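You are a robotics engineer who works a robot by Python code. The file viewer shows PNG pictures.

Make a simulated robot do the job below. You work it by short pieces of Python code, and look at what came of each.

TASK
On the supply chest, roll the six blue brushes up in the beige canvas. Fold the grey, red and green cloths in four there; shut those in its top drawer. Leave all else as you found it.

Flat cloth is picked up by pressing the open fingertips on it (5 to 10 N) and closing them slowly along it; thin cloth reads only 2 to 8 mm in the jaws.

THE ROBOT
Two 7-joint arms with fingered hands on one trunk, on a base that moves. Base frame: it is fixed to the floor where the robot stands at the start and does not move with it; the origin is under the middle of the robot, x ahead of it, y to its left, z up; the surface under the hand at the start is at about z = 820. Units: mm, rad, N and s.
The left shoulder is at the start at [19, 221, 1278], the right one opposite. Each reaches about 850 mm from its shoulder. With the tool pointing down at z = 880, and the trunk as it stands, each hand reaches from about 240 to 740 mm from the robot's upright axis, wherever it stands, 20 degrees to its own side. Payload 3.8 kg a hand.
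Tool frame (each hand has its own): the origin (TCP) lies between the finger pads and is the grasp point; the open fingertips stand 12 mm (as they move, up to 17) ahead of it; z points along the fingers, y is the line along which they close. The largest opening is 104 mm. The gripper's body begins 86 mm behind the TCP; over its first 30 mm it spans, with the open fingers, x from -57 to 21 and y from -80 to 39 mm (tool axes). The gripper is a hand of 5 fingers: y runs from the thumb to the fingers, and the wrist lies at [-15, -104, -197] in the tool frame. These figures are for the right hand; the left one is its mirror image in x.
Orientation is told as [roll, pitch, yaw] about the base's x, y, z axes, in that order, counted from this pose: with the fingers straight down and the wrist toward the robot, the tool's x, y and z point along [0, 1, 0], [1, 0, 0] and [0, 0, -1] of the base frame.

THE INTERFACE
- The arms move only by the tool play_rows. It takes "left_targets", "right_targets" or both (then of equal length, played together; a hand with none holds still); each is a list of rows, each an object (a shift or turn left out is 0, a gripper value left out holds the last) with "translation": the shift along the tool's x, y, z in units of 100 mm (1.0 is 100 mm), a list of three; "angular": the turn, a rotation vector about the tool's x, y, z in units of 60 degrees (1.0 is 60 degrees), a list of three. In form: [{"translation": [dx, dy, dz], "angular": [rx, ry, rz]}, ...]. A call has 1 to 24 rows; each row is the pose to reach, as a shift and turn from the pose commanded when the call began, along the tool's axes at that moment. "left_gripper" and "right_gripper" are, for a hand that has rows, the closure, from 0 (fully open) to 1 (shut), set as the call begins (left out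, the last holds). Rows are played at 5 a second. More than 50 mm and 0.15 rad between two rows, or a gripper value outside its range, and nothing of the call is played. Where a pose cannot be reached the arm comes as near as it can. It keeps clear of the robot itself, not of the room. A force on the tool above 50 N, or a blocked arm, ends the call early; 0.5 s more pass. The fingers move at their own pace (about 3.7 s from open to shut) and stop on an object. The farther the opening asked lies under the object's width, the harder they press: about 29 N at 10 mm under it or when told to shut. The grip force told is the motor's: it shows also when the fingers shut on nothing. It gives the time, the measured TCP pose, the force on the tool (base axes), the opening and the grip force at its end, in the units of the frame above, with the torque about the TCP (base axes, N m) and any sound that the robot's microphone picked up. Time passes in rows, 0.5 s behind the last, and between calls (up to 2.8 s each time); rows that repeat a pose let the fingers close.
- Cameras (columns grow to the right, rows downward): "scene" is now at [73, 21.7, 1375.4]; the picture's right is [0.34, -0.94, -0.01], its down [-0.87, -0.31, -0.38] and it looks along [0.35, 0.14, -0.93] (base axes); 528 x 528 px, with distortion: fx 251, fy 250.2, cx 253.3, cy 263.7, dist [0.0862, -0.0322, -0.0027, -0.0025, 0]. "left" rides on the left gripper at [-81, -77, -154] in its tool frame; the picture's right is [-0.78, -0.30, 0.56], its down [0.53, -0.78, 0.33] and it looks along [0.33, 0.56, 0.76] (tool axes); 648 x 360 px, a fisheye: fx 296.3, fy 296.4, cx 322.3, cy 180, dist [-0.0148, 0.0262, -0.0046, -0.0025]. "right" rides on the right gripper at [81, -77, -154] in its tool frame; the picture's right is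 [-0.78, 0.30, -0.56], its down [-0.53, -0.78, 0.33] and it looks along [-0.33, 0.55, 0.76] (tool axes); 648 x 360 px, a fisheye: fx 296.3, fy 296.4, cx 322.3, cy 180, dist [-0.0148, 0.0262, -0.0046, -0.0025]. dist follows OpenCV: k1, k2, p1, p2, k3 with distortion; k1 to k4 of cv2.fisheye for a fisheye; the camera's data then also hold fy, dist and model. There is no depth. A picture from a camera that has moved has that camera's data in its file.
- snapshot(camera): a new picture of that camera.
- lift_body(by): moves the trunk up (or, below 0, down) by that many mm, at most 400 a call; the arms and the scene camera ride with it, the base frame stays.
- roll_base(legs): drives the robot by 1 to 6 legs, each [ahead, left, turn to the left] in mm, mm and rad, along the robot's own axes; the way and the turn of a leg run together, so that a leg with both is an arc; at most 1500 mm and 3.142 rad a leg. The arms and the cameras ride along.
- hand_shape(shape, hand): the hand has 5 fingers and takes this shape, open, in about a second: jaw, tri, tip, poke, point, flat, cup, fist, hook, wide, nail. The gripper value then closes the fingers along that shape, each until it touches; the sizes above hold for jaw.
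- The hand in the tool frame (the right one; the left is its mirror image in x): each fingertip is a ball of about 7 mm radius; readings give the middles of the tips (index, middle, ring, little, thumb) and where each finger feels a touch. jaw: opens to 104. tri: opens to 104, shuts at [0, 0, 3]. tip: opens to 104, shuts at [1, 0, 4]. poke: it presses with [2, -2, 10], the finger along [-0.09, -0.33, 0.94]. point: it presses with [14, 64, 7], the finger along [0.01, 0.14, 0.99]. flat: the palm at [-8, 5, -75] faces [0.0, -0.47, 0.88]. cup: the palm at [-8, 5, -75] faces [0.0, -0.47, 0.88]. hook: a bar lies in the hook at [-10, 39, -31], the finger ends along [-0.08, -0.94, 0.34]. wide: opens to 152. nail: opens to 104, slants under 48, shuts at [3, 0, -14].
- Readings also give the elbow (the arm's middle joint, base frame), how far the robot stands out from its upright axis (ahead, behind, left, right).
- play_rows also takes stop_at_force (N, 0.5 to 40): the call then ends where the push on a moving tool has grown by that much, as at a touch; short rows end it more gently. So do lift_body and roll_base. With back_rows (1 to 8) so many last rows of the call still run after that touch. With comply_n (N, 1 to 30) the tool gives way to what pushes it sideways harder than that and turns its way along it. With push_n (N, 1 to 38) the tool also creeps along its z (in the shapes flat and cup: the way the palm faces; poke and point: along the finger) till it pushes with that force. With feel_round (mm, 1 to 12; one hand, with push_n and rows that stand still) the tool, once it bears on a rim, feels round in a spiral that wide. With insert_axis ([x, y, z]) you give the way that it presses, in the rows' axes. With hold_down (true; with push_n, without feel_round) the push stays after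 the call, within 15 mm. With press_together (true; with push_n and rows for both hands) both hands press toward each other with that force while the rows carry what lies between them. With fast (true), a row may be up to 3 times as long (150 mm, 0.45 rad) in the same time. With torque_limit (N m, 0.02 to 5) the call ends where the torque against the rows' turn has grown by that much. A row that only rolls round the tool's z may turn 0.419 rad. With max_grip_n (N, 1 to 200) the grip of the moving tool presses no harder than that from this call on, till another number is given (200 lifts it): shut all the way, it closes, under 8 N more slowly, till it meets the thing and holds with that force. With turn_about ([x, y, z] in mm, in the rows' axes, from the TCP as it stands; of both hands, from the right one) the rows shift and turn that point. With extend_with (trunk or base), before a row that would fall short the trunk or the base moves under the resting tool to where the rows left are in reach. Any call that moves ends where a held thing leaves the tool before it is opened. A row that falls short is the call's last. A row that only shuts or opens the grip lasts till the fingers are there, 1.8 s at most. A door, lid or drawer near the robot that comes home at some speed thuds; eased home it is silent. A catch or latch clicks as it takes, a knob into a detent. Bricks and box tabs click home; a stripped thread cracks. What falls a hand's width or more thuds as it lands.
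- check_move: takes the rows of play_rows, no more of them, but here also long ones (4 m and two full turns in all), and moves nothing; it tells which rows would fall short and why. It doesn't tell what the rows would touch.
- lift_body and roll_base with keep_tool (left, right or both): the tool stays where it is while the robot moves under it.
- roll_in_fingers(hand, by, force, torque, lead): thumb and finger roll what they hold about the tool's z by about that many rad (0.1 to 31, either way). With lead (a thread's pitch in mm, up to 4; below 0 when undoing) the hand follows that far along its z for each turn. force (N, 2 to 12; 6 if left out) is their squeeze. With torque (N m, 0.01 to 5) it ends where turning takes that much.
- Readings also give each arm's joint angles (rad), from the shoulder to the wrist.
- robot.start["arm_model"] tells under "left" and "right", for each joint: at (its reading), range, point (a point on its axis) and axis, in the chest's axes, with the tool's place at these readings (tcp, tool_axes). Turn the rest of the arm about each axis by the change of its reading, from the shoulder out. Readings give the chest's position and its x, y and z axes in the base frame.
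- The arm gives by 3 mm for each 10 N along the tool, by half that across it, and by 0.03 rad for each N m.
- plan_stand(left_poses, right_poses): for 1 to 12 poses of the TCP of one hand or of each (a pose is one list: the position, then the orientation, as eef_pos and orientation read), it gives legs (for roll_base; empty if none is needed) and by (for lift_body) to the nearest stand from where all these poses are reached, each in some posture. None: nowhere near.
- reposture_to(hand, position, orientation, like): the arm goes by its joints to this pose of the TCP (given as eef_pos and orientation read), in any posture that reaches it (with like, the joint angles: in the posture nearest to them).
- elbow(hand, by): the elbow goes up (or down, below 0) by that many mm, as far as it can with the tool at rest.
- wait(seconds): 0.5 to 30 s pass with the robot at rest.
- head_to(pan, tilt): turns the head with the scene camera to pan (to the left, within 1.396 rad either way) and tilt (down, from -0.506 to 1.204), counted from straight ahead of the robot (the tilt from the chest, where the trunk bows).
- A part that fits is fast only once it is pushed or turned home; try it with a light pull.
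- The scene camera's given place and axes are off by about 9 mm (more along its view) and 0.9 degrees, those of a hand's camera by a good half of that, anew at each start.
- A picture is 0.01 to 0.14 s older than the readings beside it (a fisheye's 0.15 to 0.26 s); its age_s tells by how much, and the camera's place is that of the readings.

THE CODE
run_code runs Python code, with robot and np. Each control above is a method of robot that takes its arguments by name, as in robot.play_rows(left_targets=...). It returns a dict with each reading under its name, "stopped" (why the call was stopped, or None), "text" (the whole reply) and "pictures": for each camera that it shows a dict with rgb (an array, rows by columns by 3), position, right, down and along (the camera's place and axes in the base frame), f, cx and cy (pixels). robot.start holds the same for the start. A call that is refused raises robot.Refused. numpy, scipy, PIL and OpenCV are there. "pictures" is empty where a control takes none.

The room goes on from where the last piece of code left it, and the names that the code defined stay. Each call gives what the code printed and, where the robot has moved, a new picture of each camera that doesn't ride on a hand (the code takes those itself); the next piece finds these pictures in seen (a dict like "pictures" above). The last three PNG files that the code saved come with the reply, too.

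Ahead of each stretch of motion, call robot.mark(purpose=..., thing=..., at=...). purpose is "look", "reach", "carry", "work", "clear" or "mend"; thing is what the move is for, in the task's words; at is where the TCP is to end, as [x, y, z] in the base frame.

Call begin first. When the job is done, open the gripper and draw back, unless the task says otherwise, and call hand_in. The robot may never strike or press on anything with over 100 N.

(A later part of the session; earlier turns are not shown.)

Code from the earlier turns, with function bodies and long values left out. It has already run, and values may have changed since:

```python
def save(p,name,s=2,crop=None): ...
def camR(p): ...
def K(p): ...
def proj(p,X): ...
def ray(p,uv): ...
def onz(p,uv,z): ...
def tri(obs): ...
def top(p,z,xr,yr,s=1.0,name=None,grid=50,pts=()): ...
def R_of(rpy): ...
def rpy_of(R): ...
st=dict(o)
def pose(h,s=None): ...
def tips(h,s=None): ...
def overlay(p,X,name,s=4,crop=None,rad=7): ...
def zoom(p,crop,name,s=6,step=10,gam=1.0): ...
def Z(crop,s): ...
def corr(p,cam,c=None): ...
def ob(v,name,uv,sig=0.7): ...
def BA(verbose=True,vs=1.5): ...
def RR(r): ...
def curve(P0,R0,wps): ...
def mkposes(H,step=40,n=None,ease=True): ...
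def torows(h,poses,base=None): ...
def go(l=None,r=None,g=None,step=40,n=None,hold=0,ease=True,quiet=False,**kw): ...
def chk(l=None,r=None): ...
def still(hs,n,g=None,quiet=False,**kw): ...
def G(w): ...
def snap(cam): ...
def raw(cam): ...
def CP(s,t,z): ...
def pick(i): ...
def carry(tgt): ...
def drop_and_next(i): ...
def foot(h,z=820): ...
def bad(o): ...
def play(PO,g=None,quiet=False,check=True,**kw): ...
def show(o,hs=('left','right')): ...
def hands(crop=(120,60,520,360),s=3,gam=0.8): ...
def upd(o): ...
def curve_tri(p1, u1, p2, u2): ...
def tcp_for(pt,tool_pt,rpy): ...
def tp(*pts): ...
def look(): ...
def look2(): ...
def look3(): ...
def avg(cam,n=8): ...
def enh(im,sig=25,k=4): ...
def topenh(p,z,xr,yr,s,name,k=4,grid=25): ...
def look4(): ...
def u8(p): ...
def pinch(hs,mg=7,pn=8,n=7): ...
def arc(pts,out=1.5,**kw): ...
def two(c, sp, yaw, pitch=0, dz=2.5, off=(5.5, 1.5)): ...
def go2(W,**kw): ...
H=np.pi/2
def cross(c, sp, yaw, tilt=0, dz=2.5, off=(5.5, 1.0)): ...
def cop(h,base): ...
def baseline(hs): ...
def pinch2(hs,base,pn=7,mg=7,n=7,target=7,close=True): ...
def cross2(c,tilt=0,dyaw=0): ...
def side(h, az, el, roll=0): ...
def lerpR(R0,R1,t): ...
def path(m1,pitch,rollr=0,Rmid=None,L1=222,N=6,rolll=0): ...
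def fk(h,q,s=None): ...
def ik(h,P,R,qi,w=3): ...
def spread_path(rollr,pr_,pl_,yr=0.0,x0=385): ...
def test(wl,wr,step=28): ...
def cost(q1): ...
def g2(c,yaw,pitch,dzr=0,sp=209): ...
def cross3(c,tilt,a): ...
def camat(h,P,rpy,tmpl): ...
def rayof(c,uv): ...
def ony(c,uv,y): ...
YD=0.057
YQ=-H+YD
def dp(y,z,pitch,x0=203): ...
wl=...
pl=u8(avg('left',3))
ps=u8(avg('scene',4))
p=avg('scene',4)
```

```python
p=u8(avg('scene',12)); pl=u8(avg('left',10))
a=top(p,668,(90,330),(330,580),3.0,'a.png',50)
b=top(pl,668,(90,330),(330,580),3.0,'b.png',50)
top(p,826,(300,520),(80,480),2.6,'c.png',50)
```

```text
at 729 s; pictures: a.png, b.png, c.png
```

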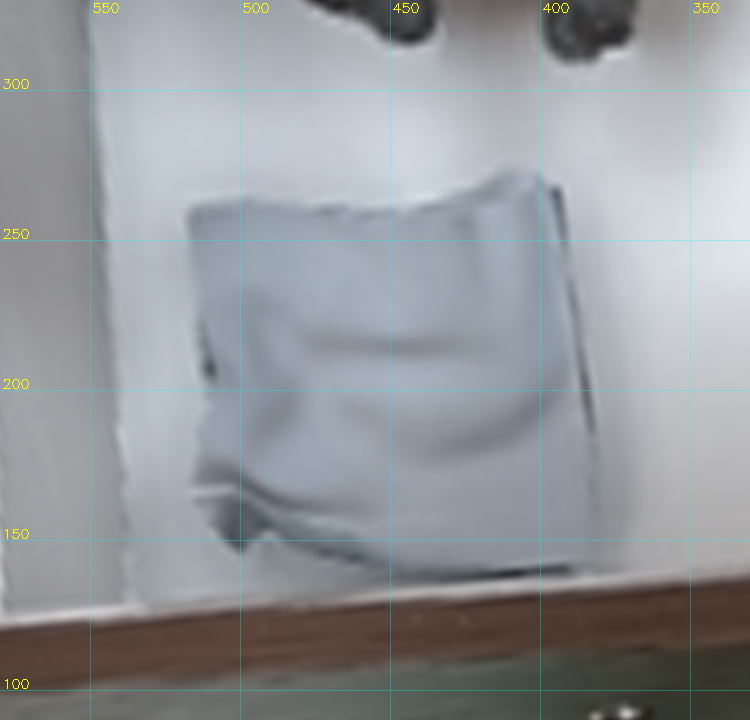

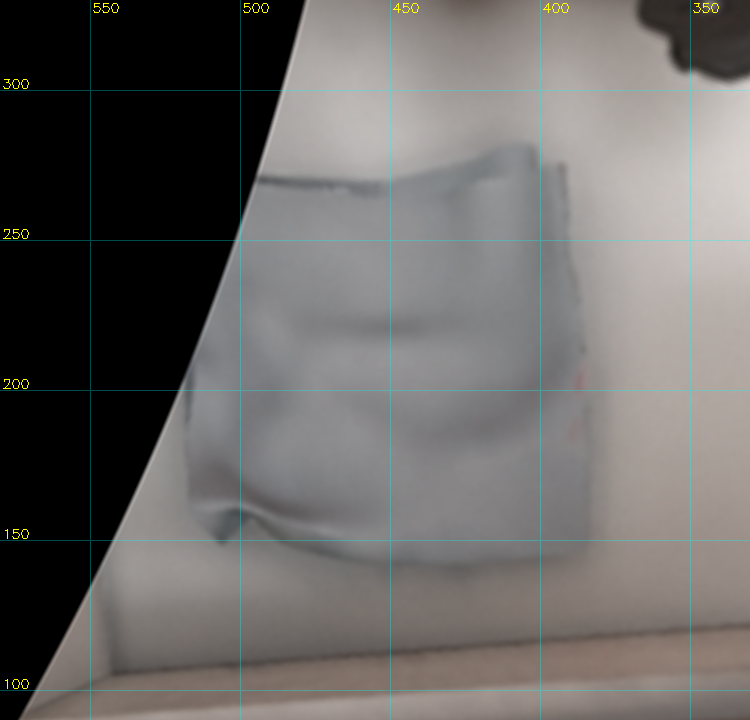

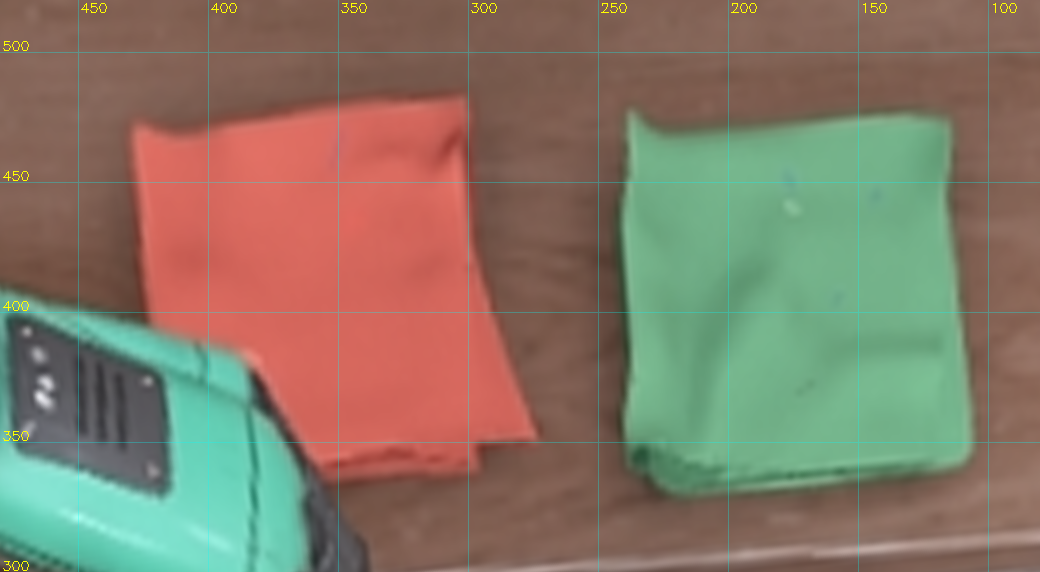

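```python
YR=-H+0.06
robot.mark(purpose='reach',thing='red cloth',at=[406,420,839])
o=go(l=[((310,400,888),[0,0,YR]),((406,420,868),[0,0,YR])],g=G(30),step=40)
p=u8(avg('scene',8)); pl=u8(avg('left',8))
top(p,830,(300,520),(250,480),3.2,'a.png',50,pts=tips('left')[:,:2])
top(pl,830,(300,520),(250,480),3.2,'b.png',50,pts=tips('left')[:,:2])
zoom(pl,(150,100,560,360),'c.png',2.6,20,0.8)
print(tips('left'))
```

```text
t 731.1 stopped: None
  left [406.0, 419.3, 866.9] [-0.005, -0.005, -1.515] F [-0.3, 0.4, -0.4] w 30.8 ff 0.1
[[401.383 397.588 862.836]
 [417.375 398.182 862.958]
 [434.79  398.774 867.072]
 [450.235 397.694 879.106]
 [405.802 442.309 863.78 ]]
at 731 s; pictures: scene, a.png, b.png, c.png
```

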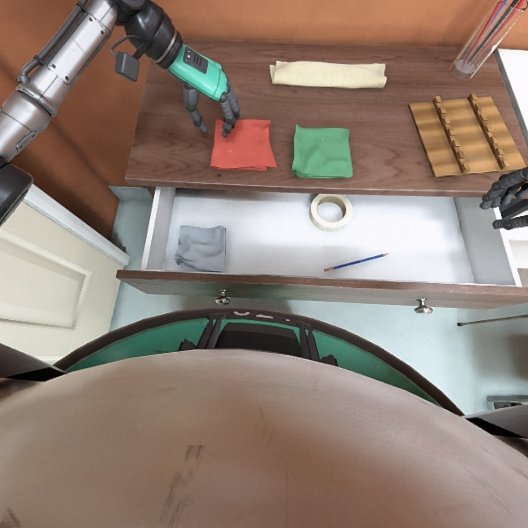

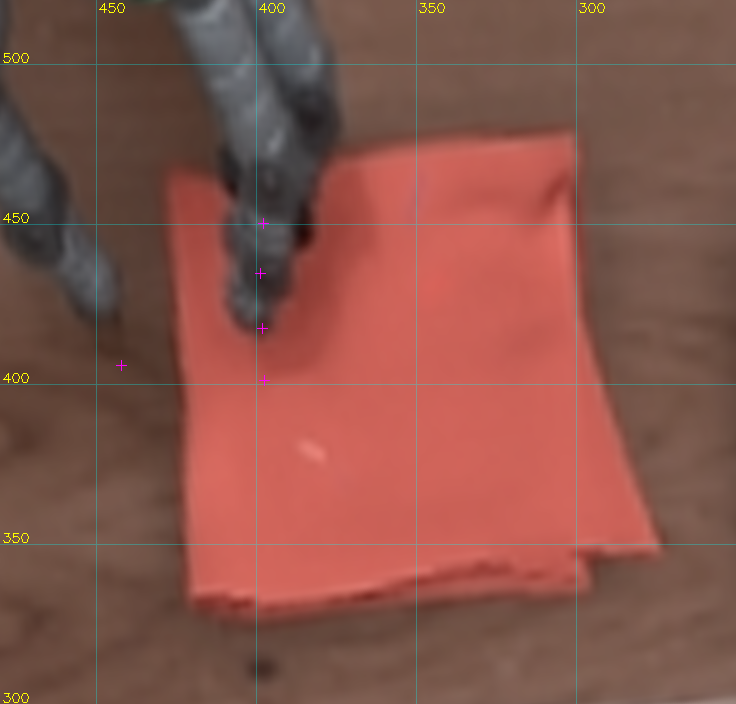

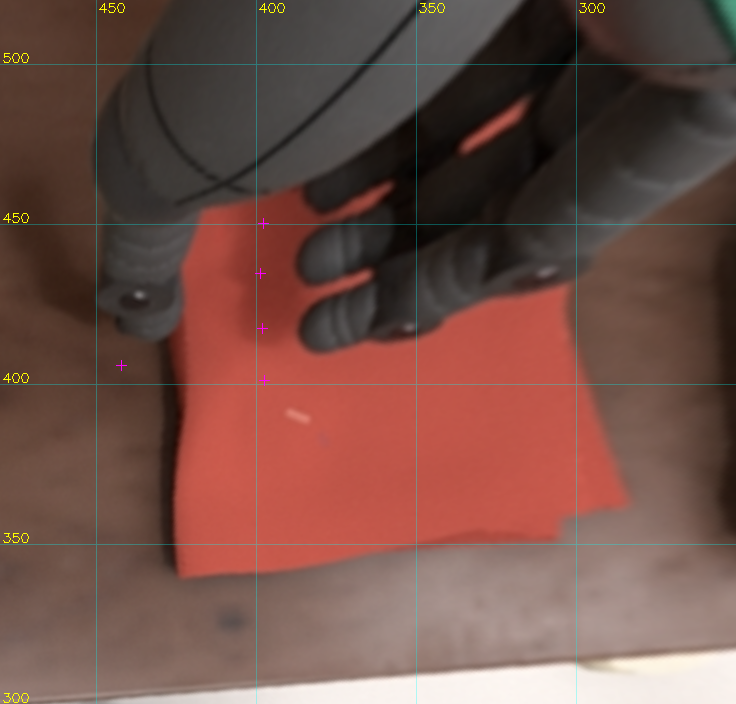

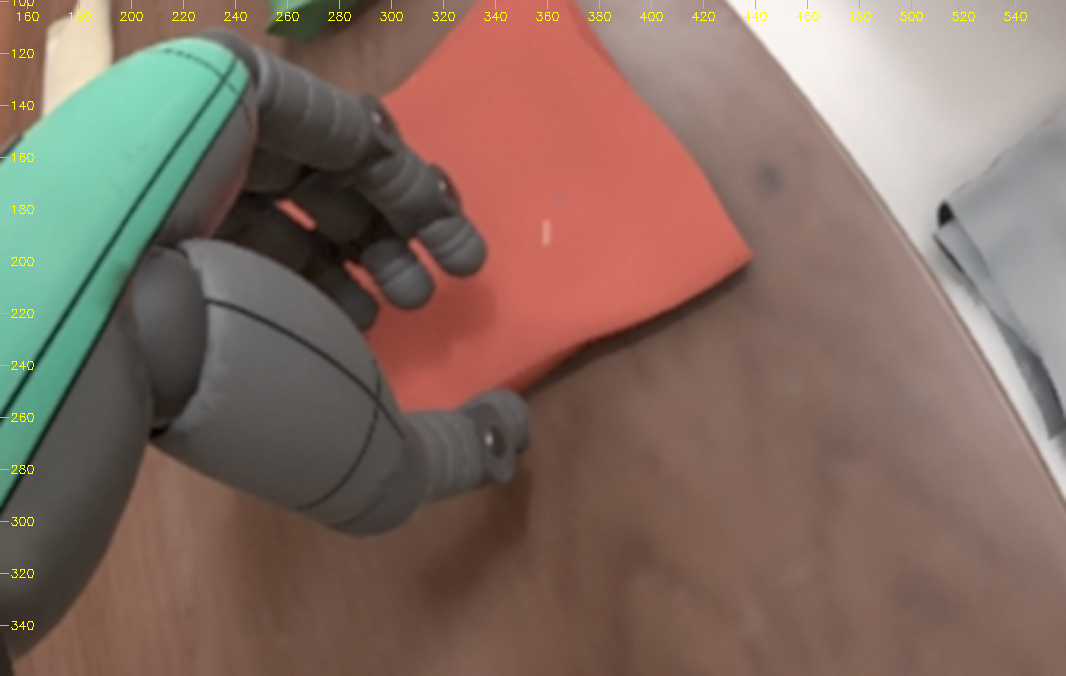

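```python
base=baseline(['left'])
o=go(l=[((406,418,839),[0,0,YR])],step=16)
o=still(['left'],3,push_n=5)
print(cop('left',base))
o=still(['left'],6,g=1,push_n=5,max_grip_n=7)
print(st.get('left_fingertips'),[ (k,v) for k,v in st.items() if 'touch' in k or 'feel' in k])
robot.mark(purpose='carry',thing='red cloth',at=[204,262,685])
P,_=pose('left')
o=go(l=[((P[0],P[1]-2,P[2]+28),[0,0,YR])],step=12)
pl=u8(avg('left',6)); p=u8(avg('scene',6))
zoom(pl,(150,60,560,360),'a.png',2.6,20,0.8)
zoom(p,(170,70,310,190),'b.png',6,10,0.8)
```

```text
t 732.1 stopped: None
  left [406.3, 419.0, 838.9] [0.003, 0.005, -1.506] F [-0.1, 0.5, -0.4] w 30.8 ff 0.1
t 733.1 stopped: None
  left [406.0, 417.9, 836.0] [0.007, 0.001, -1.506] F [-0.3, 0.6, 5.3] w 30.9 ff 0.0
  * left_mean force [0.2, 0.54, 1.72]
(8.34348463675517, -12.847539731567952, np.float64(5.7))
t 736.3 stopped: None
  left [406.6, 417.9, 837.3] [0.007, 0.003, -1.504] F [-0.4, 0.8, 5.4] w 0.0 ff 6.9
  * left_mean force [-0.45, -0.01, 5.03]
[[-5.5, 4.1, 4.4], [12.1, 4.8, 3.6], [27.1, -0.1, -0.9], [43.1, 1.9, -12.3], [-0.9, -11.1, 4.4]] []
t 737.3 stopped: None
  left [406.2, 417.1, 862.4] [-0.005, 0.005, -1.515] F [-0.1, 0.4, -0.6] w 0.0 ff 7.2
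at 737 s; pictures: scene, a.png, b.png
```

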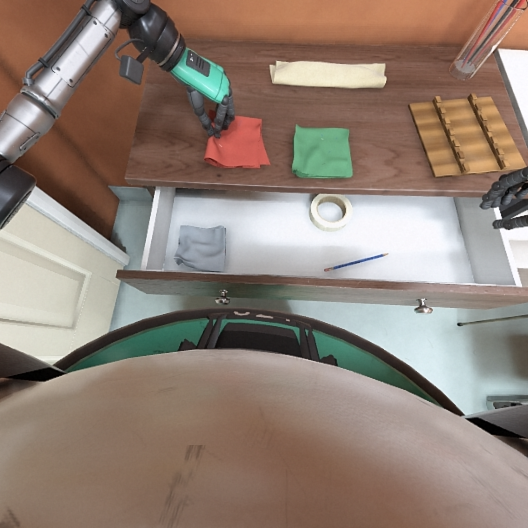

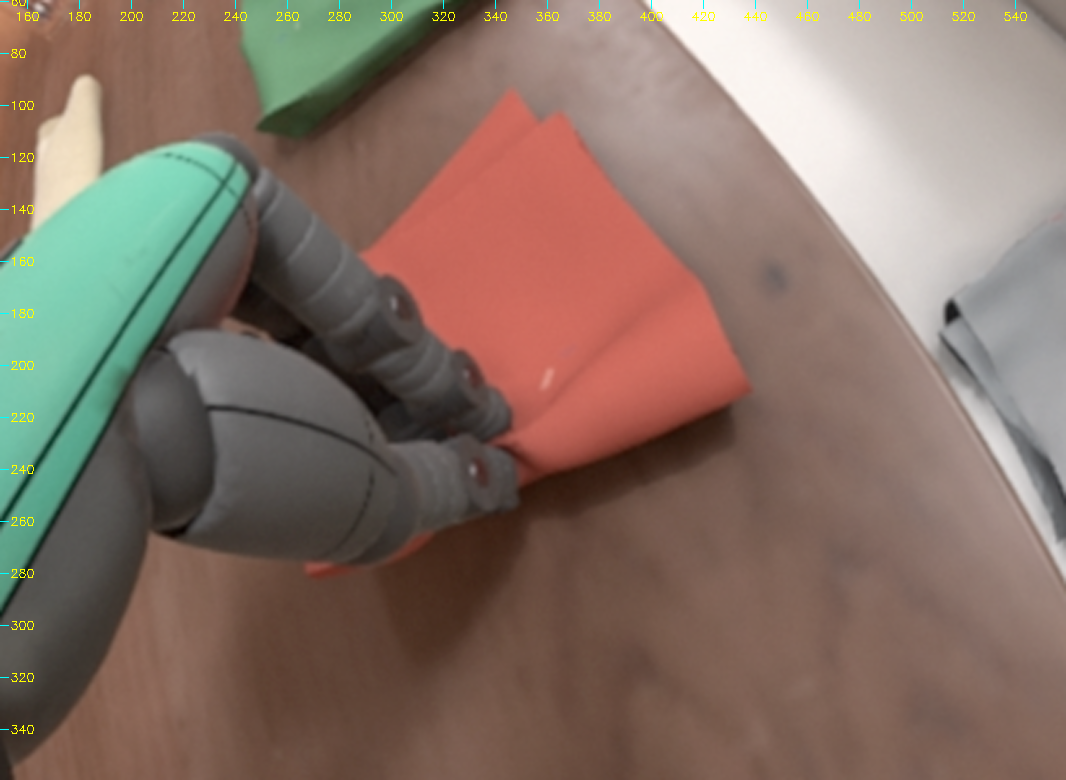

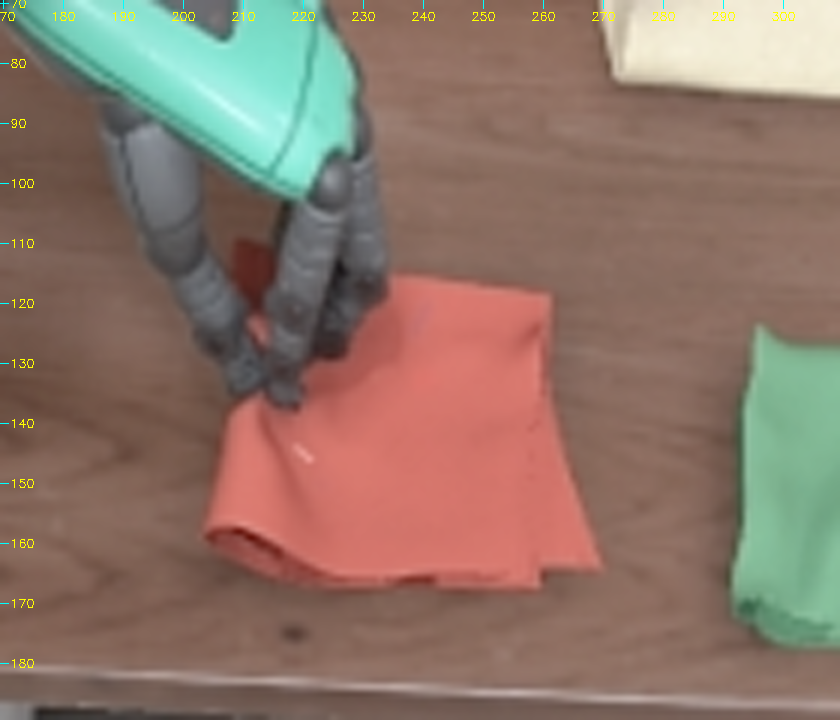

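```python
o=go(l=[((406,402,915),[0,0,YR]),((404,378,982),[0,0,YR])],step=18)
pl=u8(avg('left',6)); p=u8(avg('scene',6)); pr=u8(avg('right',6))
zoom(pl,(150,60,560,360),'a.png',2.6,20,0.8)
zoom(p,(150,30,310,190),'b.png',6,10,0.8)
zoom(pr,(0,0,648,360),'c.png',1.8,40,0.8)
```

```text
t 739.4 stopped: None
  left [403.7, 377.7, 982.2] [0.005, -0.004, -1.513] F [0.2, 0.4, -0.7] w 0.0 ff 7.5
at 741 s; pictures: scene, a.png, b.png, c.png
```

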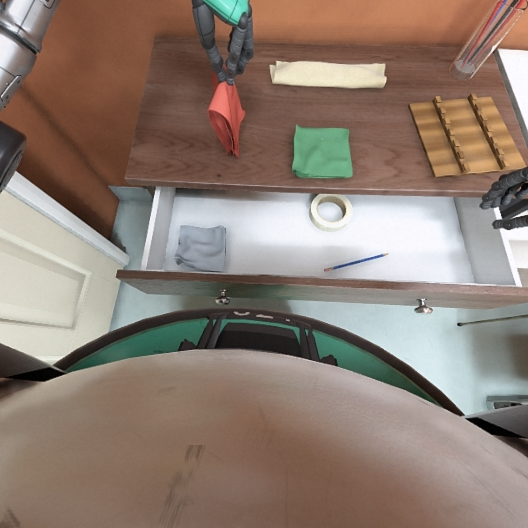

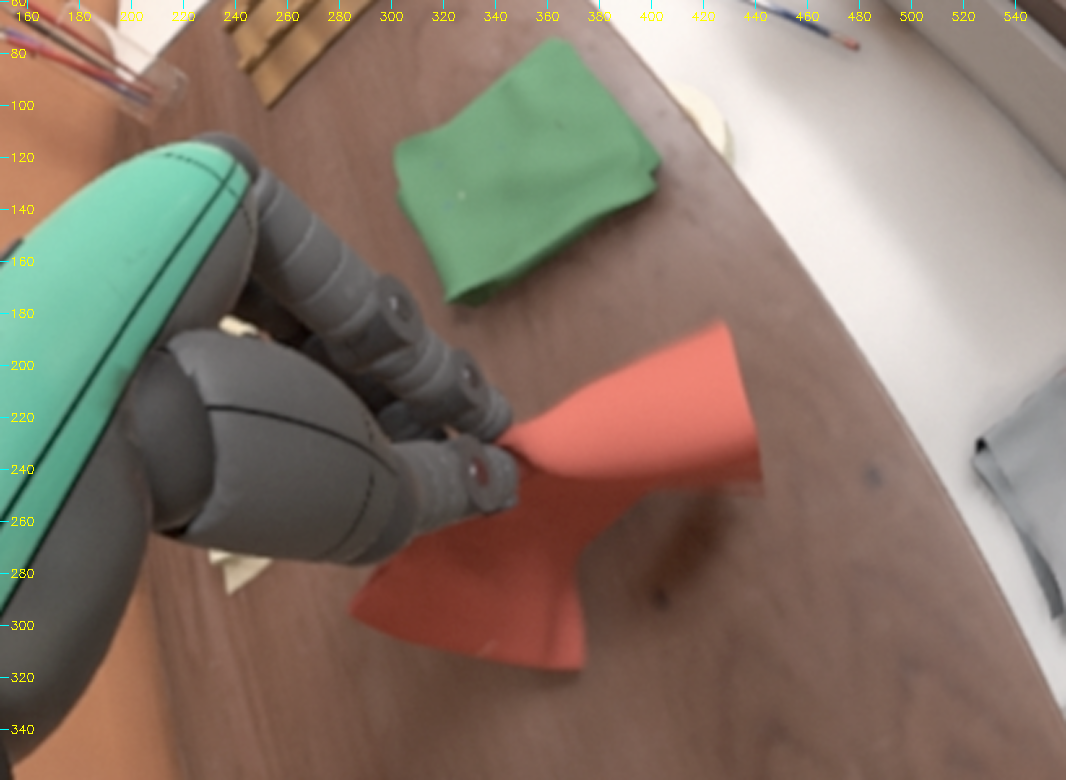

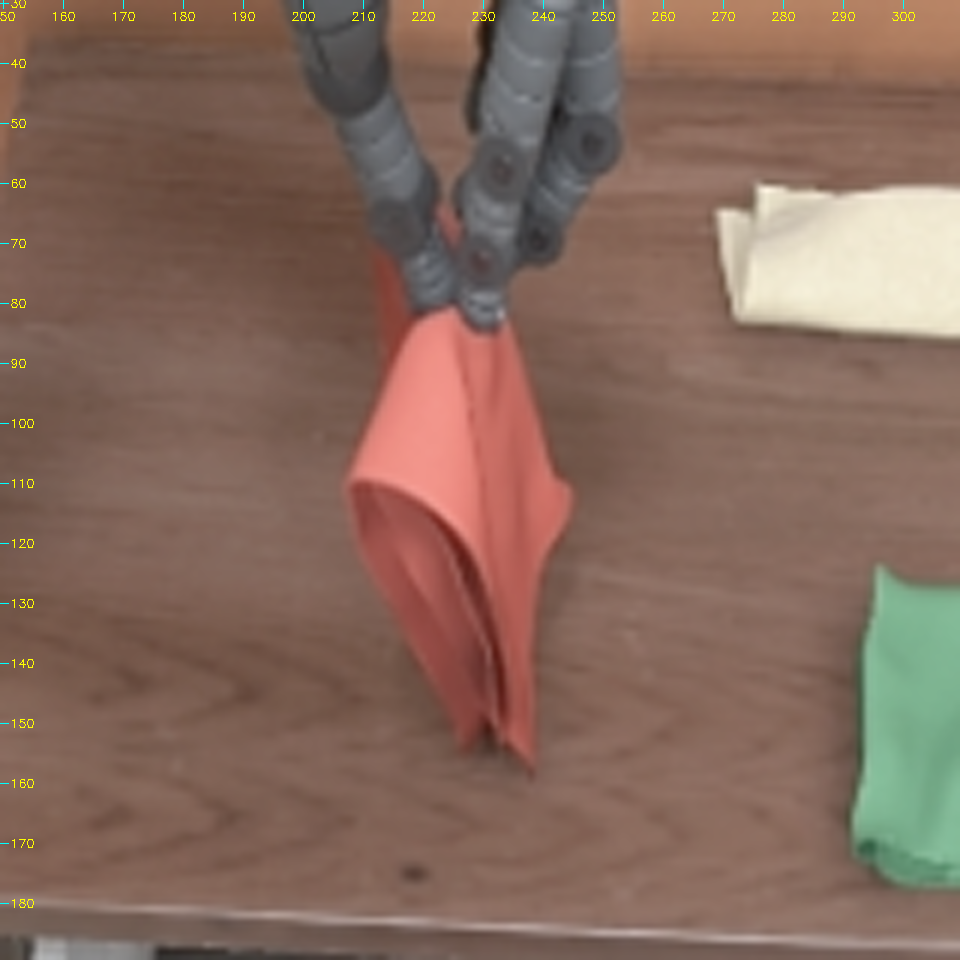

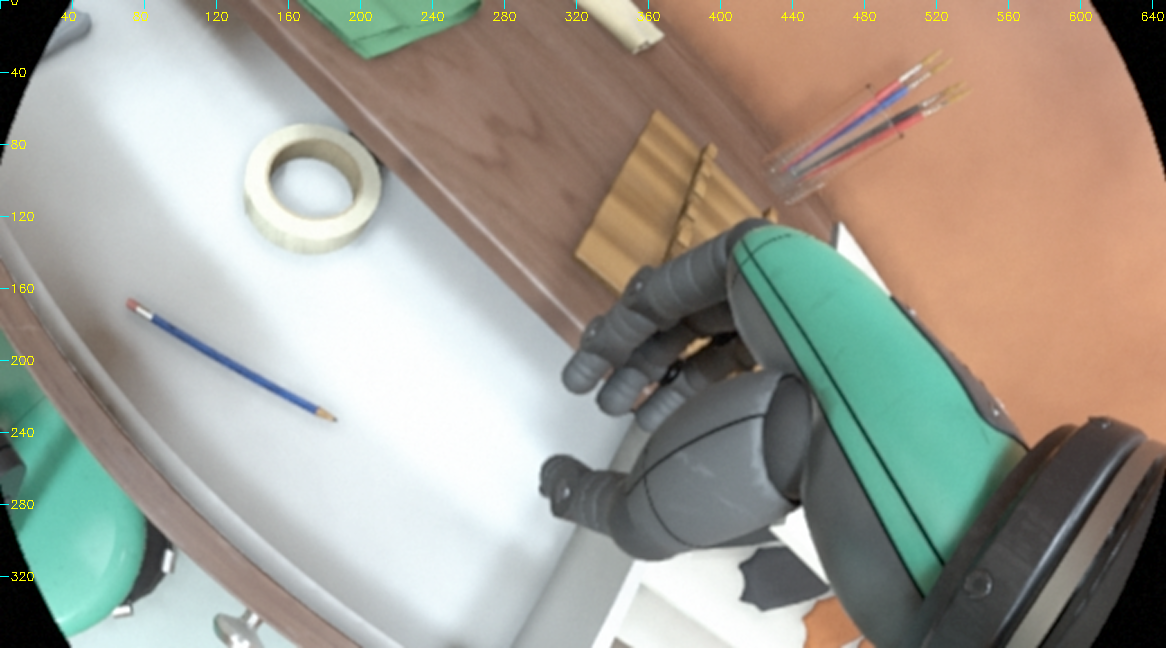

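```python
X0=206
w=[((300,380,986),[0,0,YQ]),((228,384,968),[0,0.02,YQ]),dp(384,890,.12,X0),dp(376,830,.27,X0)]
print(test(w,None))
o=go(l=w,step=28)
pl=u8(avg('left',6)); p=u8(avg('scene',6))
zoom(pl,(200,60,610,360),'a.png',2.6,20,0.8)
zoom(p,(150,150,310,290),'b.png',6,10,0.8)
```

```text
every row is in reach
t 744.1 stopped: None
  left [212.0, 376.2, 830.4] [-0.003, 0.27, -1.508] F [-0.2, 0.3, -0.4] w 0.0 ff 7.3
at 745 s; pictures: scene, a.png, b.png
```

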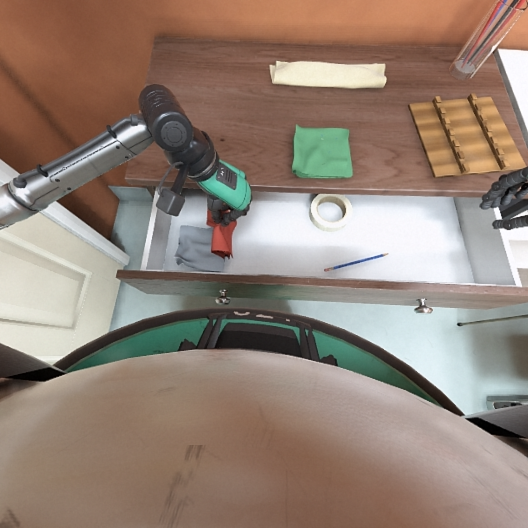

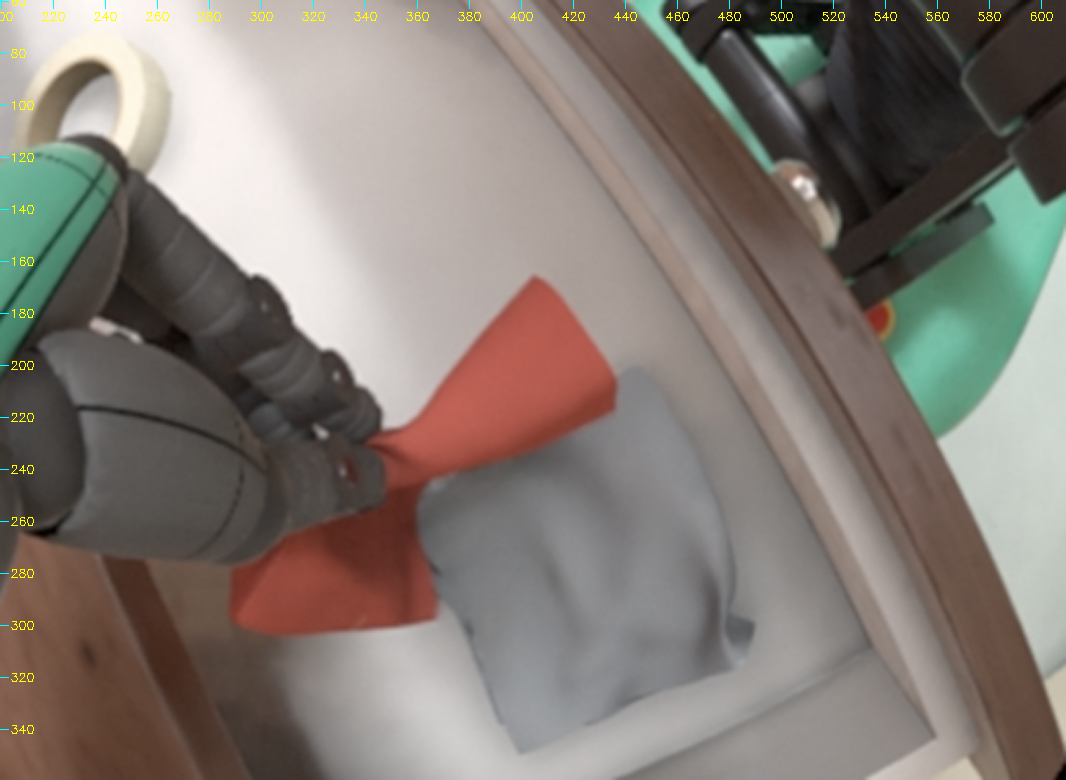

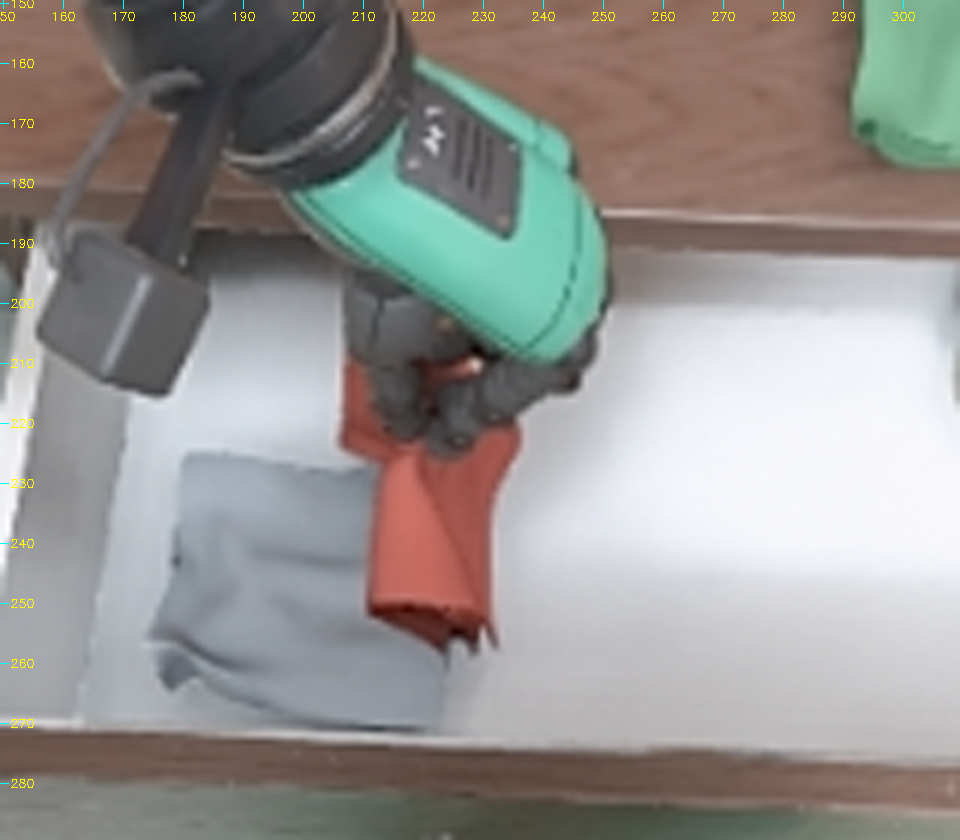

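```python
w=[dp(370,810,.31,X0),dp(356,790,.34,X0),dp(332,766,.35,X0),dp(291,722,.32,X0),dp(263,695,.26,X0),dp(252,686,.22,X0)]
print(test(w,None))
o=go(l=w,step=16)
pl=u8(avg('left',6)); p=u8(avg('scene',6))
zoom(pl,(200,60,610,360),'a.png',2.6,20,0.8)
zoom(p,(160,150,320,290),'b.png',6,10,0.8)
```

```text
every row is in reach
t 748.3 stopped: None
  left [220.2, 252.0, 686.2] [-0.003, 0.222, -1.517] F [0.1, 0.8, 0.4] w 0.0 ff 6.5
at 748 s; pictures: scene, a.png, b.png
```

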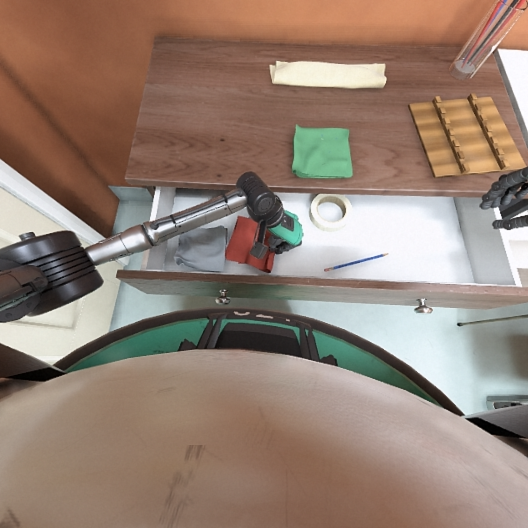

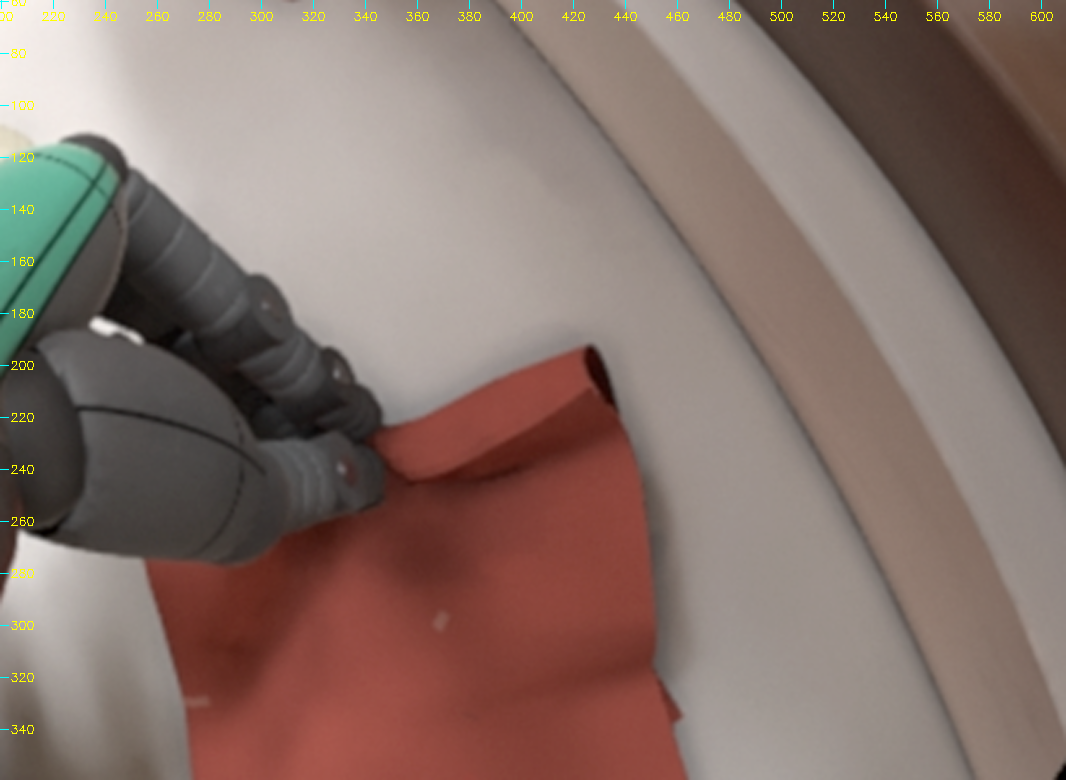

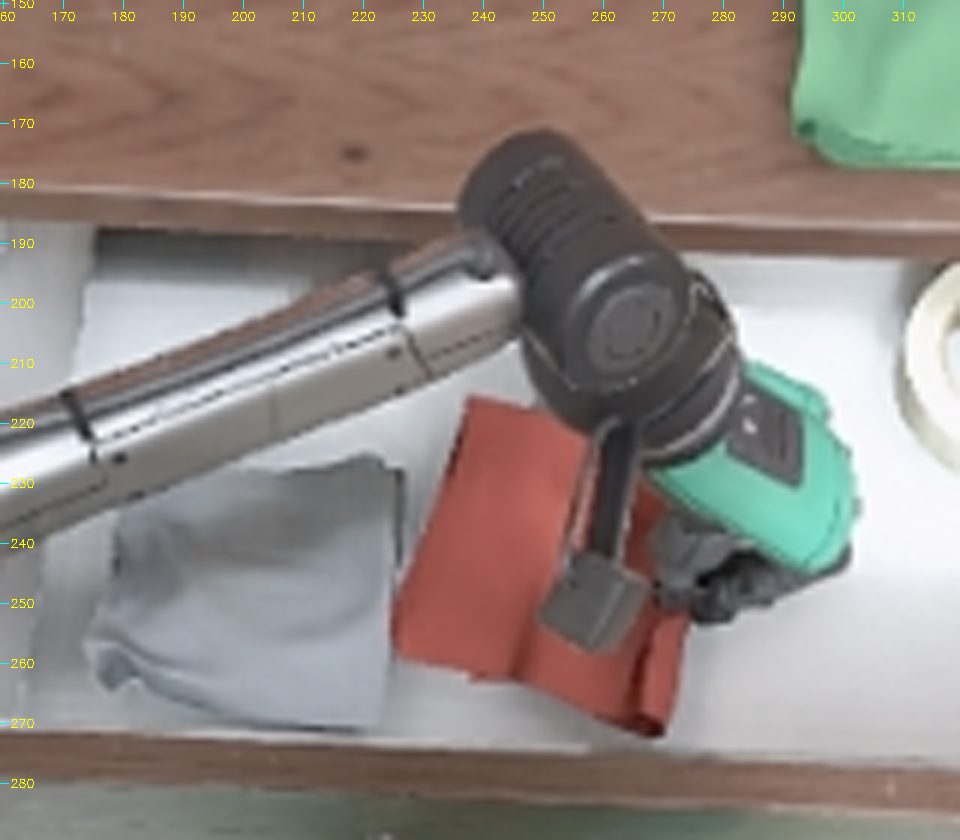

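```python
pl=u8(avg('left',12)); p=u8(avg('scene',14)); pr=u8(avg('right',12))
top(p,668,(110,330),(200,440),3.6,'a.png',50)
top(pl,668,(110,330),(200,440),3.6,'b.png',50)
zoom(pr,(0,0,200,140),'c.png',5,20,0.8)
```

```text
at 748 s; pictures: a.png, b.png, c.png
```

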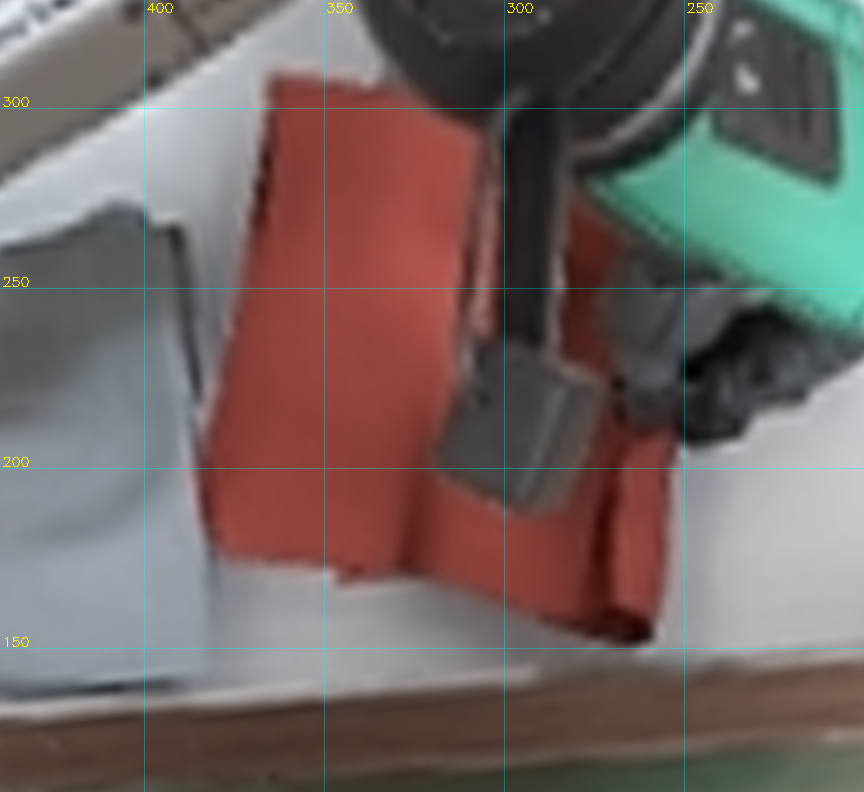

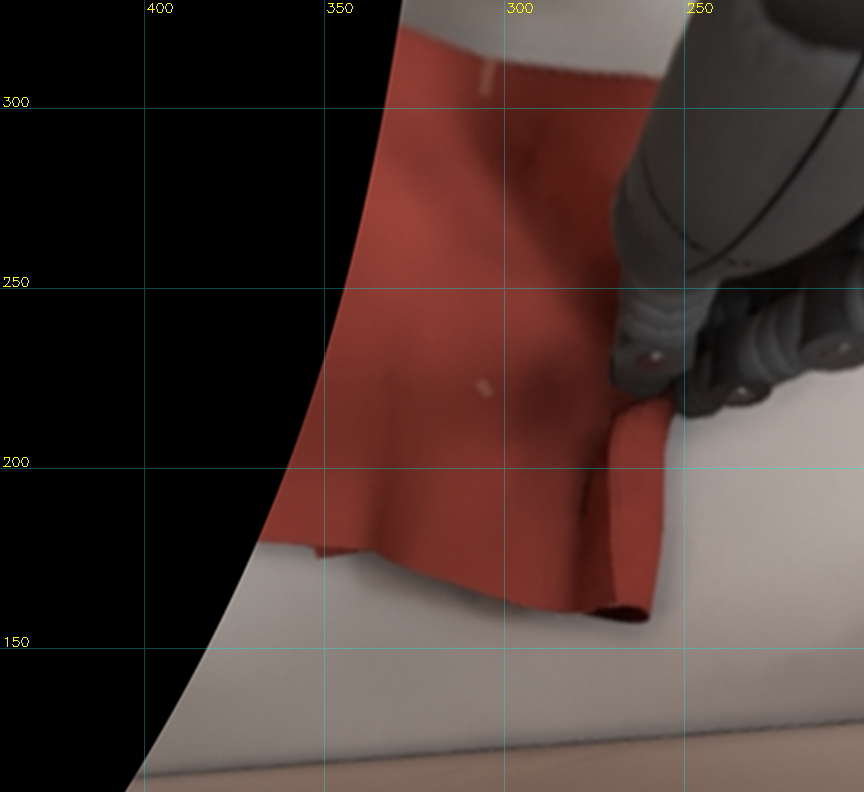

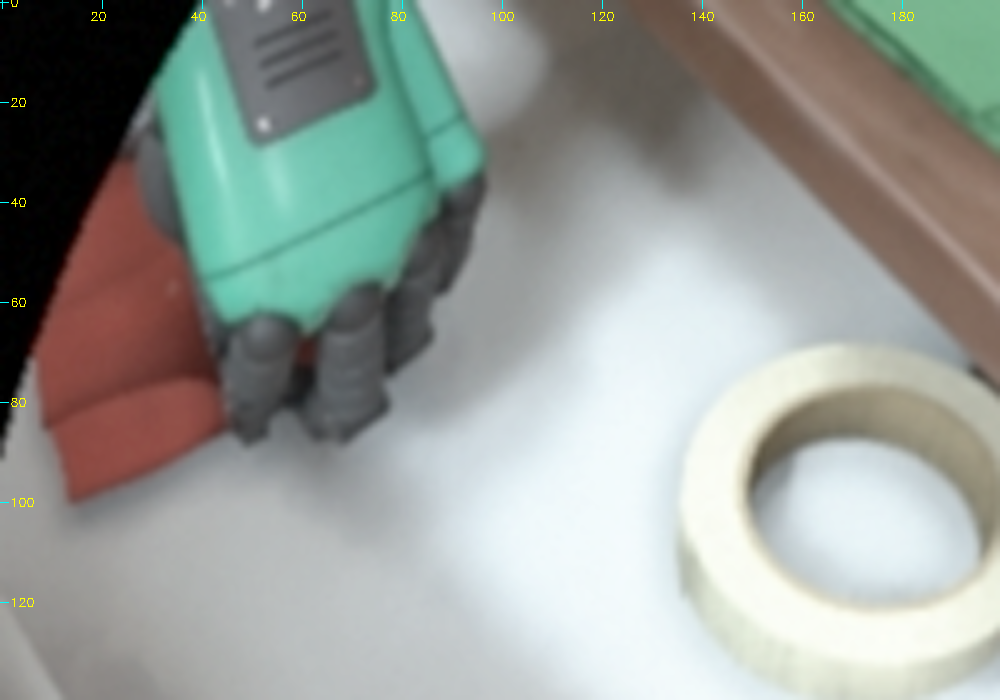

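```python
robot.mark(purpose='mend',thing='red cloth',at=[216,256,686])
X0=202
w=[dp(268,718,.24,205),dp(310,780,.22,204),dp(365,840,.16,X0),dp(412,852,.12,X0),dp(440,838,.12,X0)]
print(test(w,None))
o=go(l=w,step=24)
pl=u8(avg('left',8)); p=u8(avg('scene',10))
zoom(pl,(200,60,610,360),'a.png',2.6,20,0.8)
zoom(p,(140,160,280,290),'b.png',7,10,0.8)
```

```text
every row is in reach
t 751.8 stopped: None
  left [205.1, 439.6, 837.7] [0.005, 0.124, -1.514] F [-0.1, 0.2, -0.5] w 0.0 ff 7.0
at 753 s; pictures: scene, a.png, b.png
```

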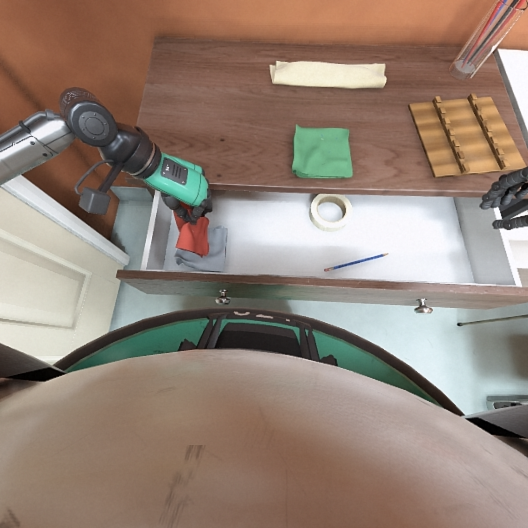

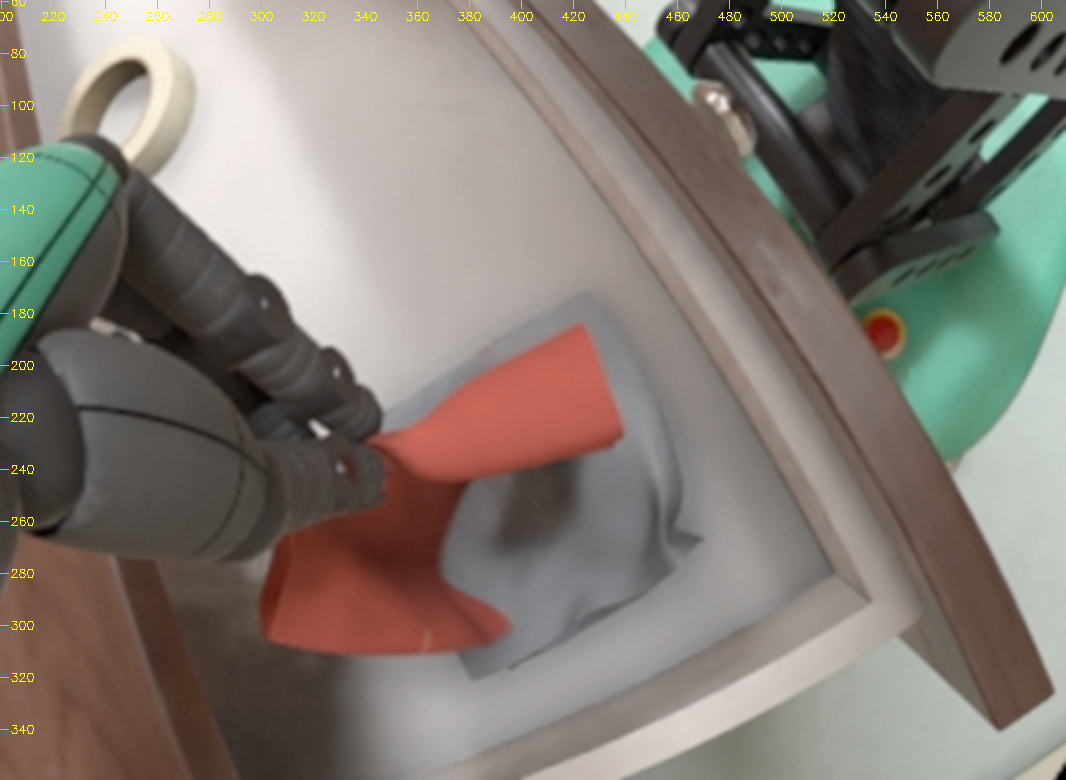

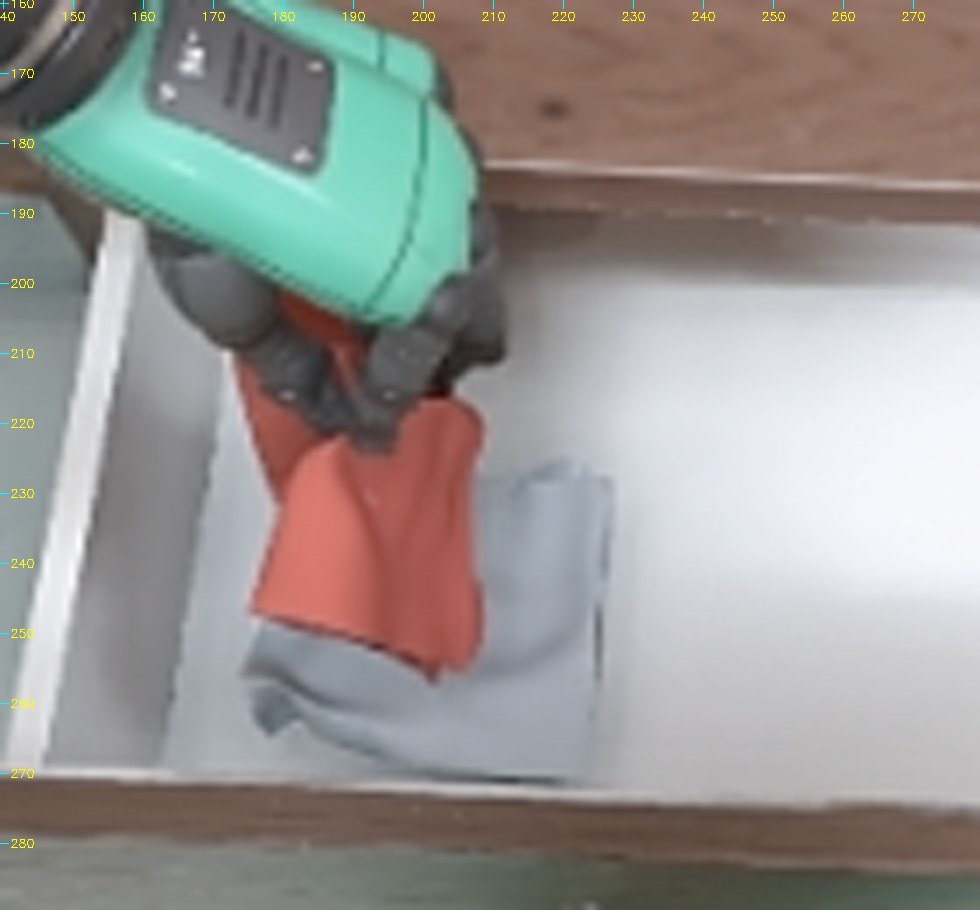

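```python
w=[dp(426,818,.16,X0),dp(395,803,.22,X0),dp(360,787,.27,X0),dp(325,764,.30,X0)]
print(test(w,None))
o=go(l=w,step=16)
pl=u8(avg('left',8)); p=u8(avg('scene',10)); pr=u8(avg('right',8))
zoom(pl,(200,60,610,360),'a.png',2.6,20,0.8)
zoom(p,(160,160,300,290),'b.png',7,10,0.8)
zoom(pr,(0,0,200,140),'c.png',5,20,0.8)
```

```text
every row is in reach
t 755.3 stopped: None
  left [211.8, 324.4, 763.8] [0.0, 0.292, -1.515] F [-0.3, 0.4, 0.0] w 0.0 ff 7.6
at 755 s; pictures: scene, a.png, b.png, c.png
```

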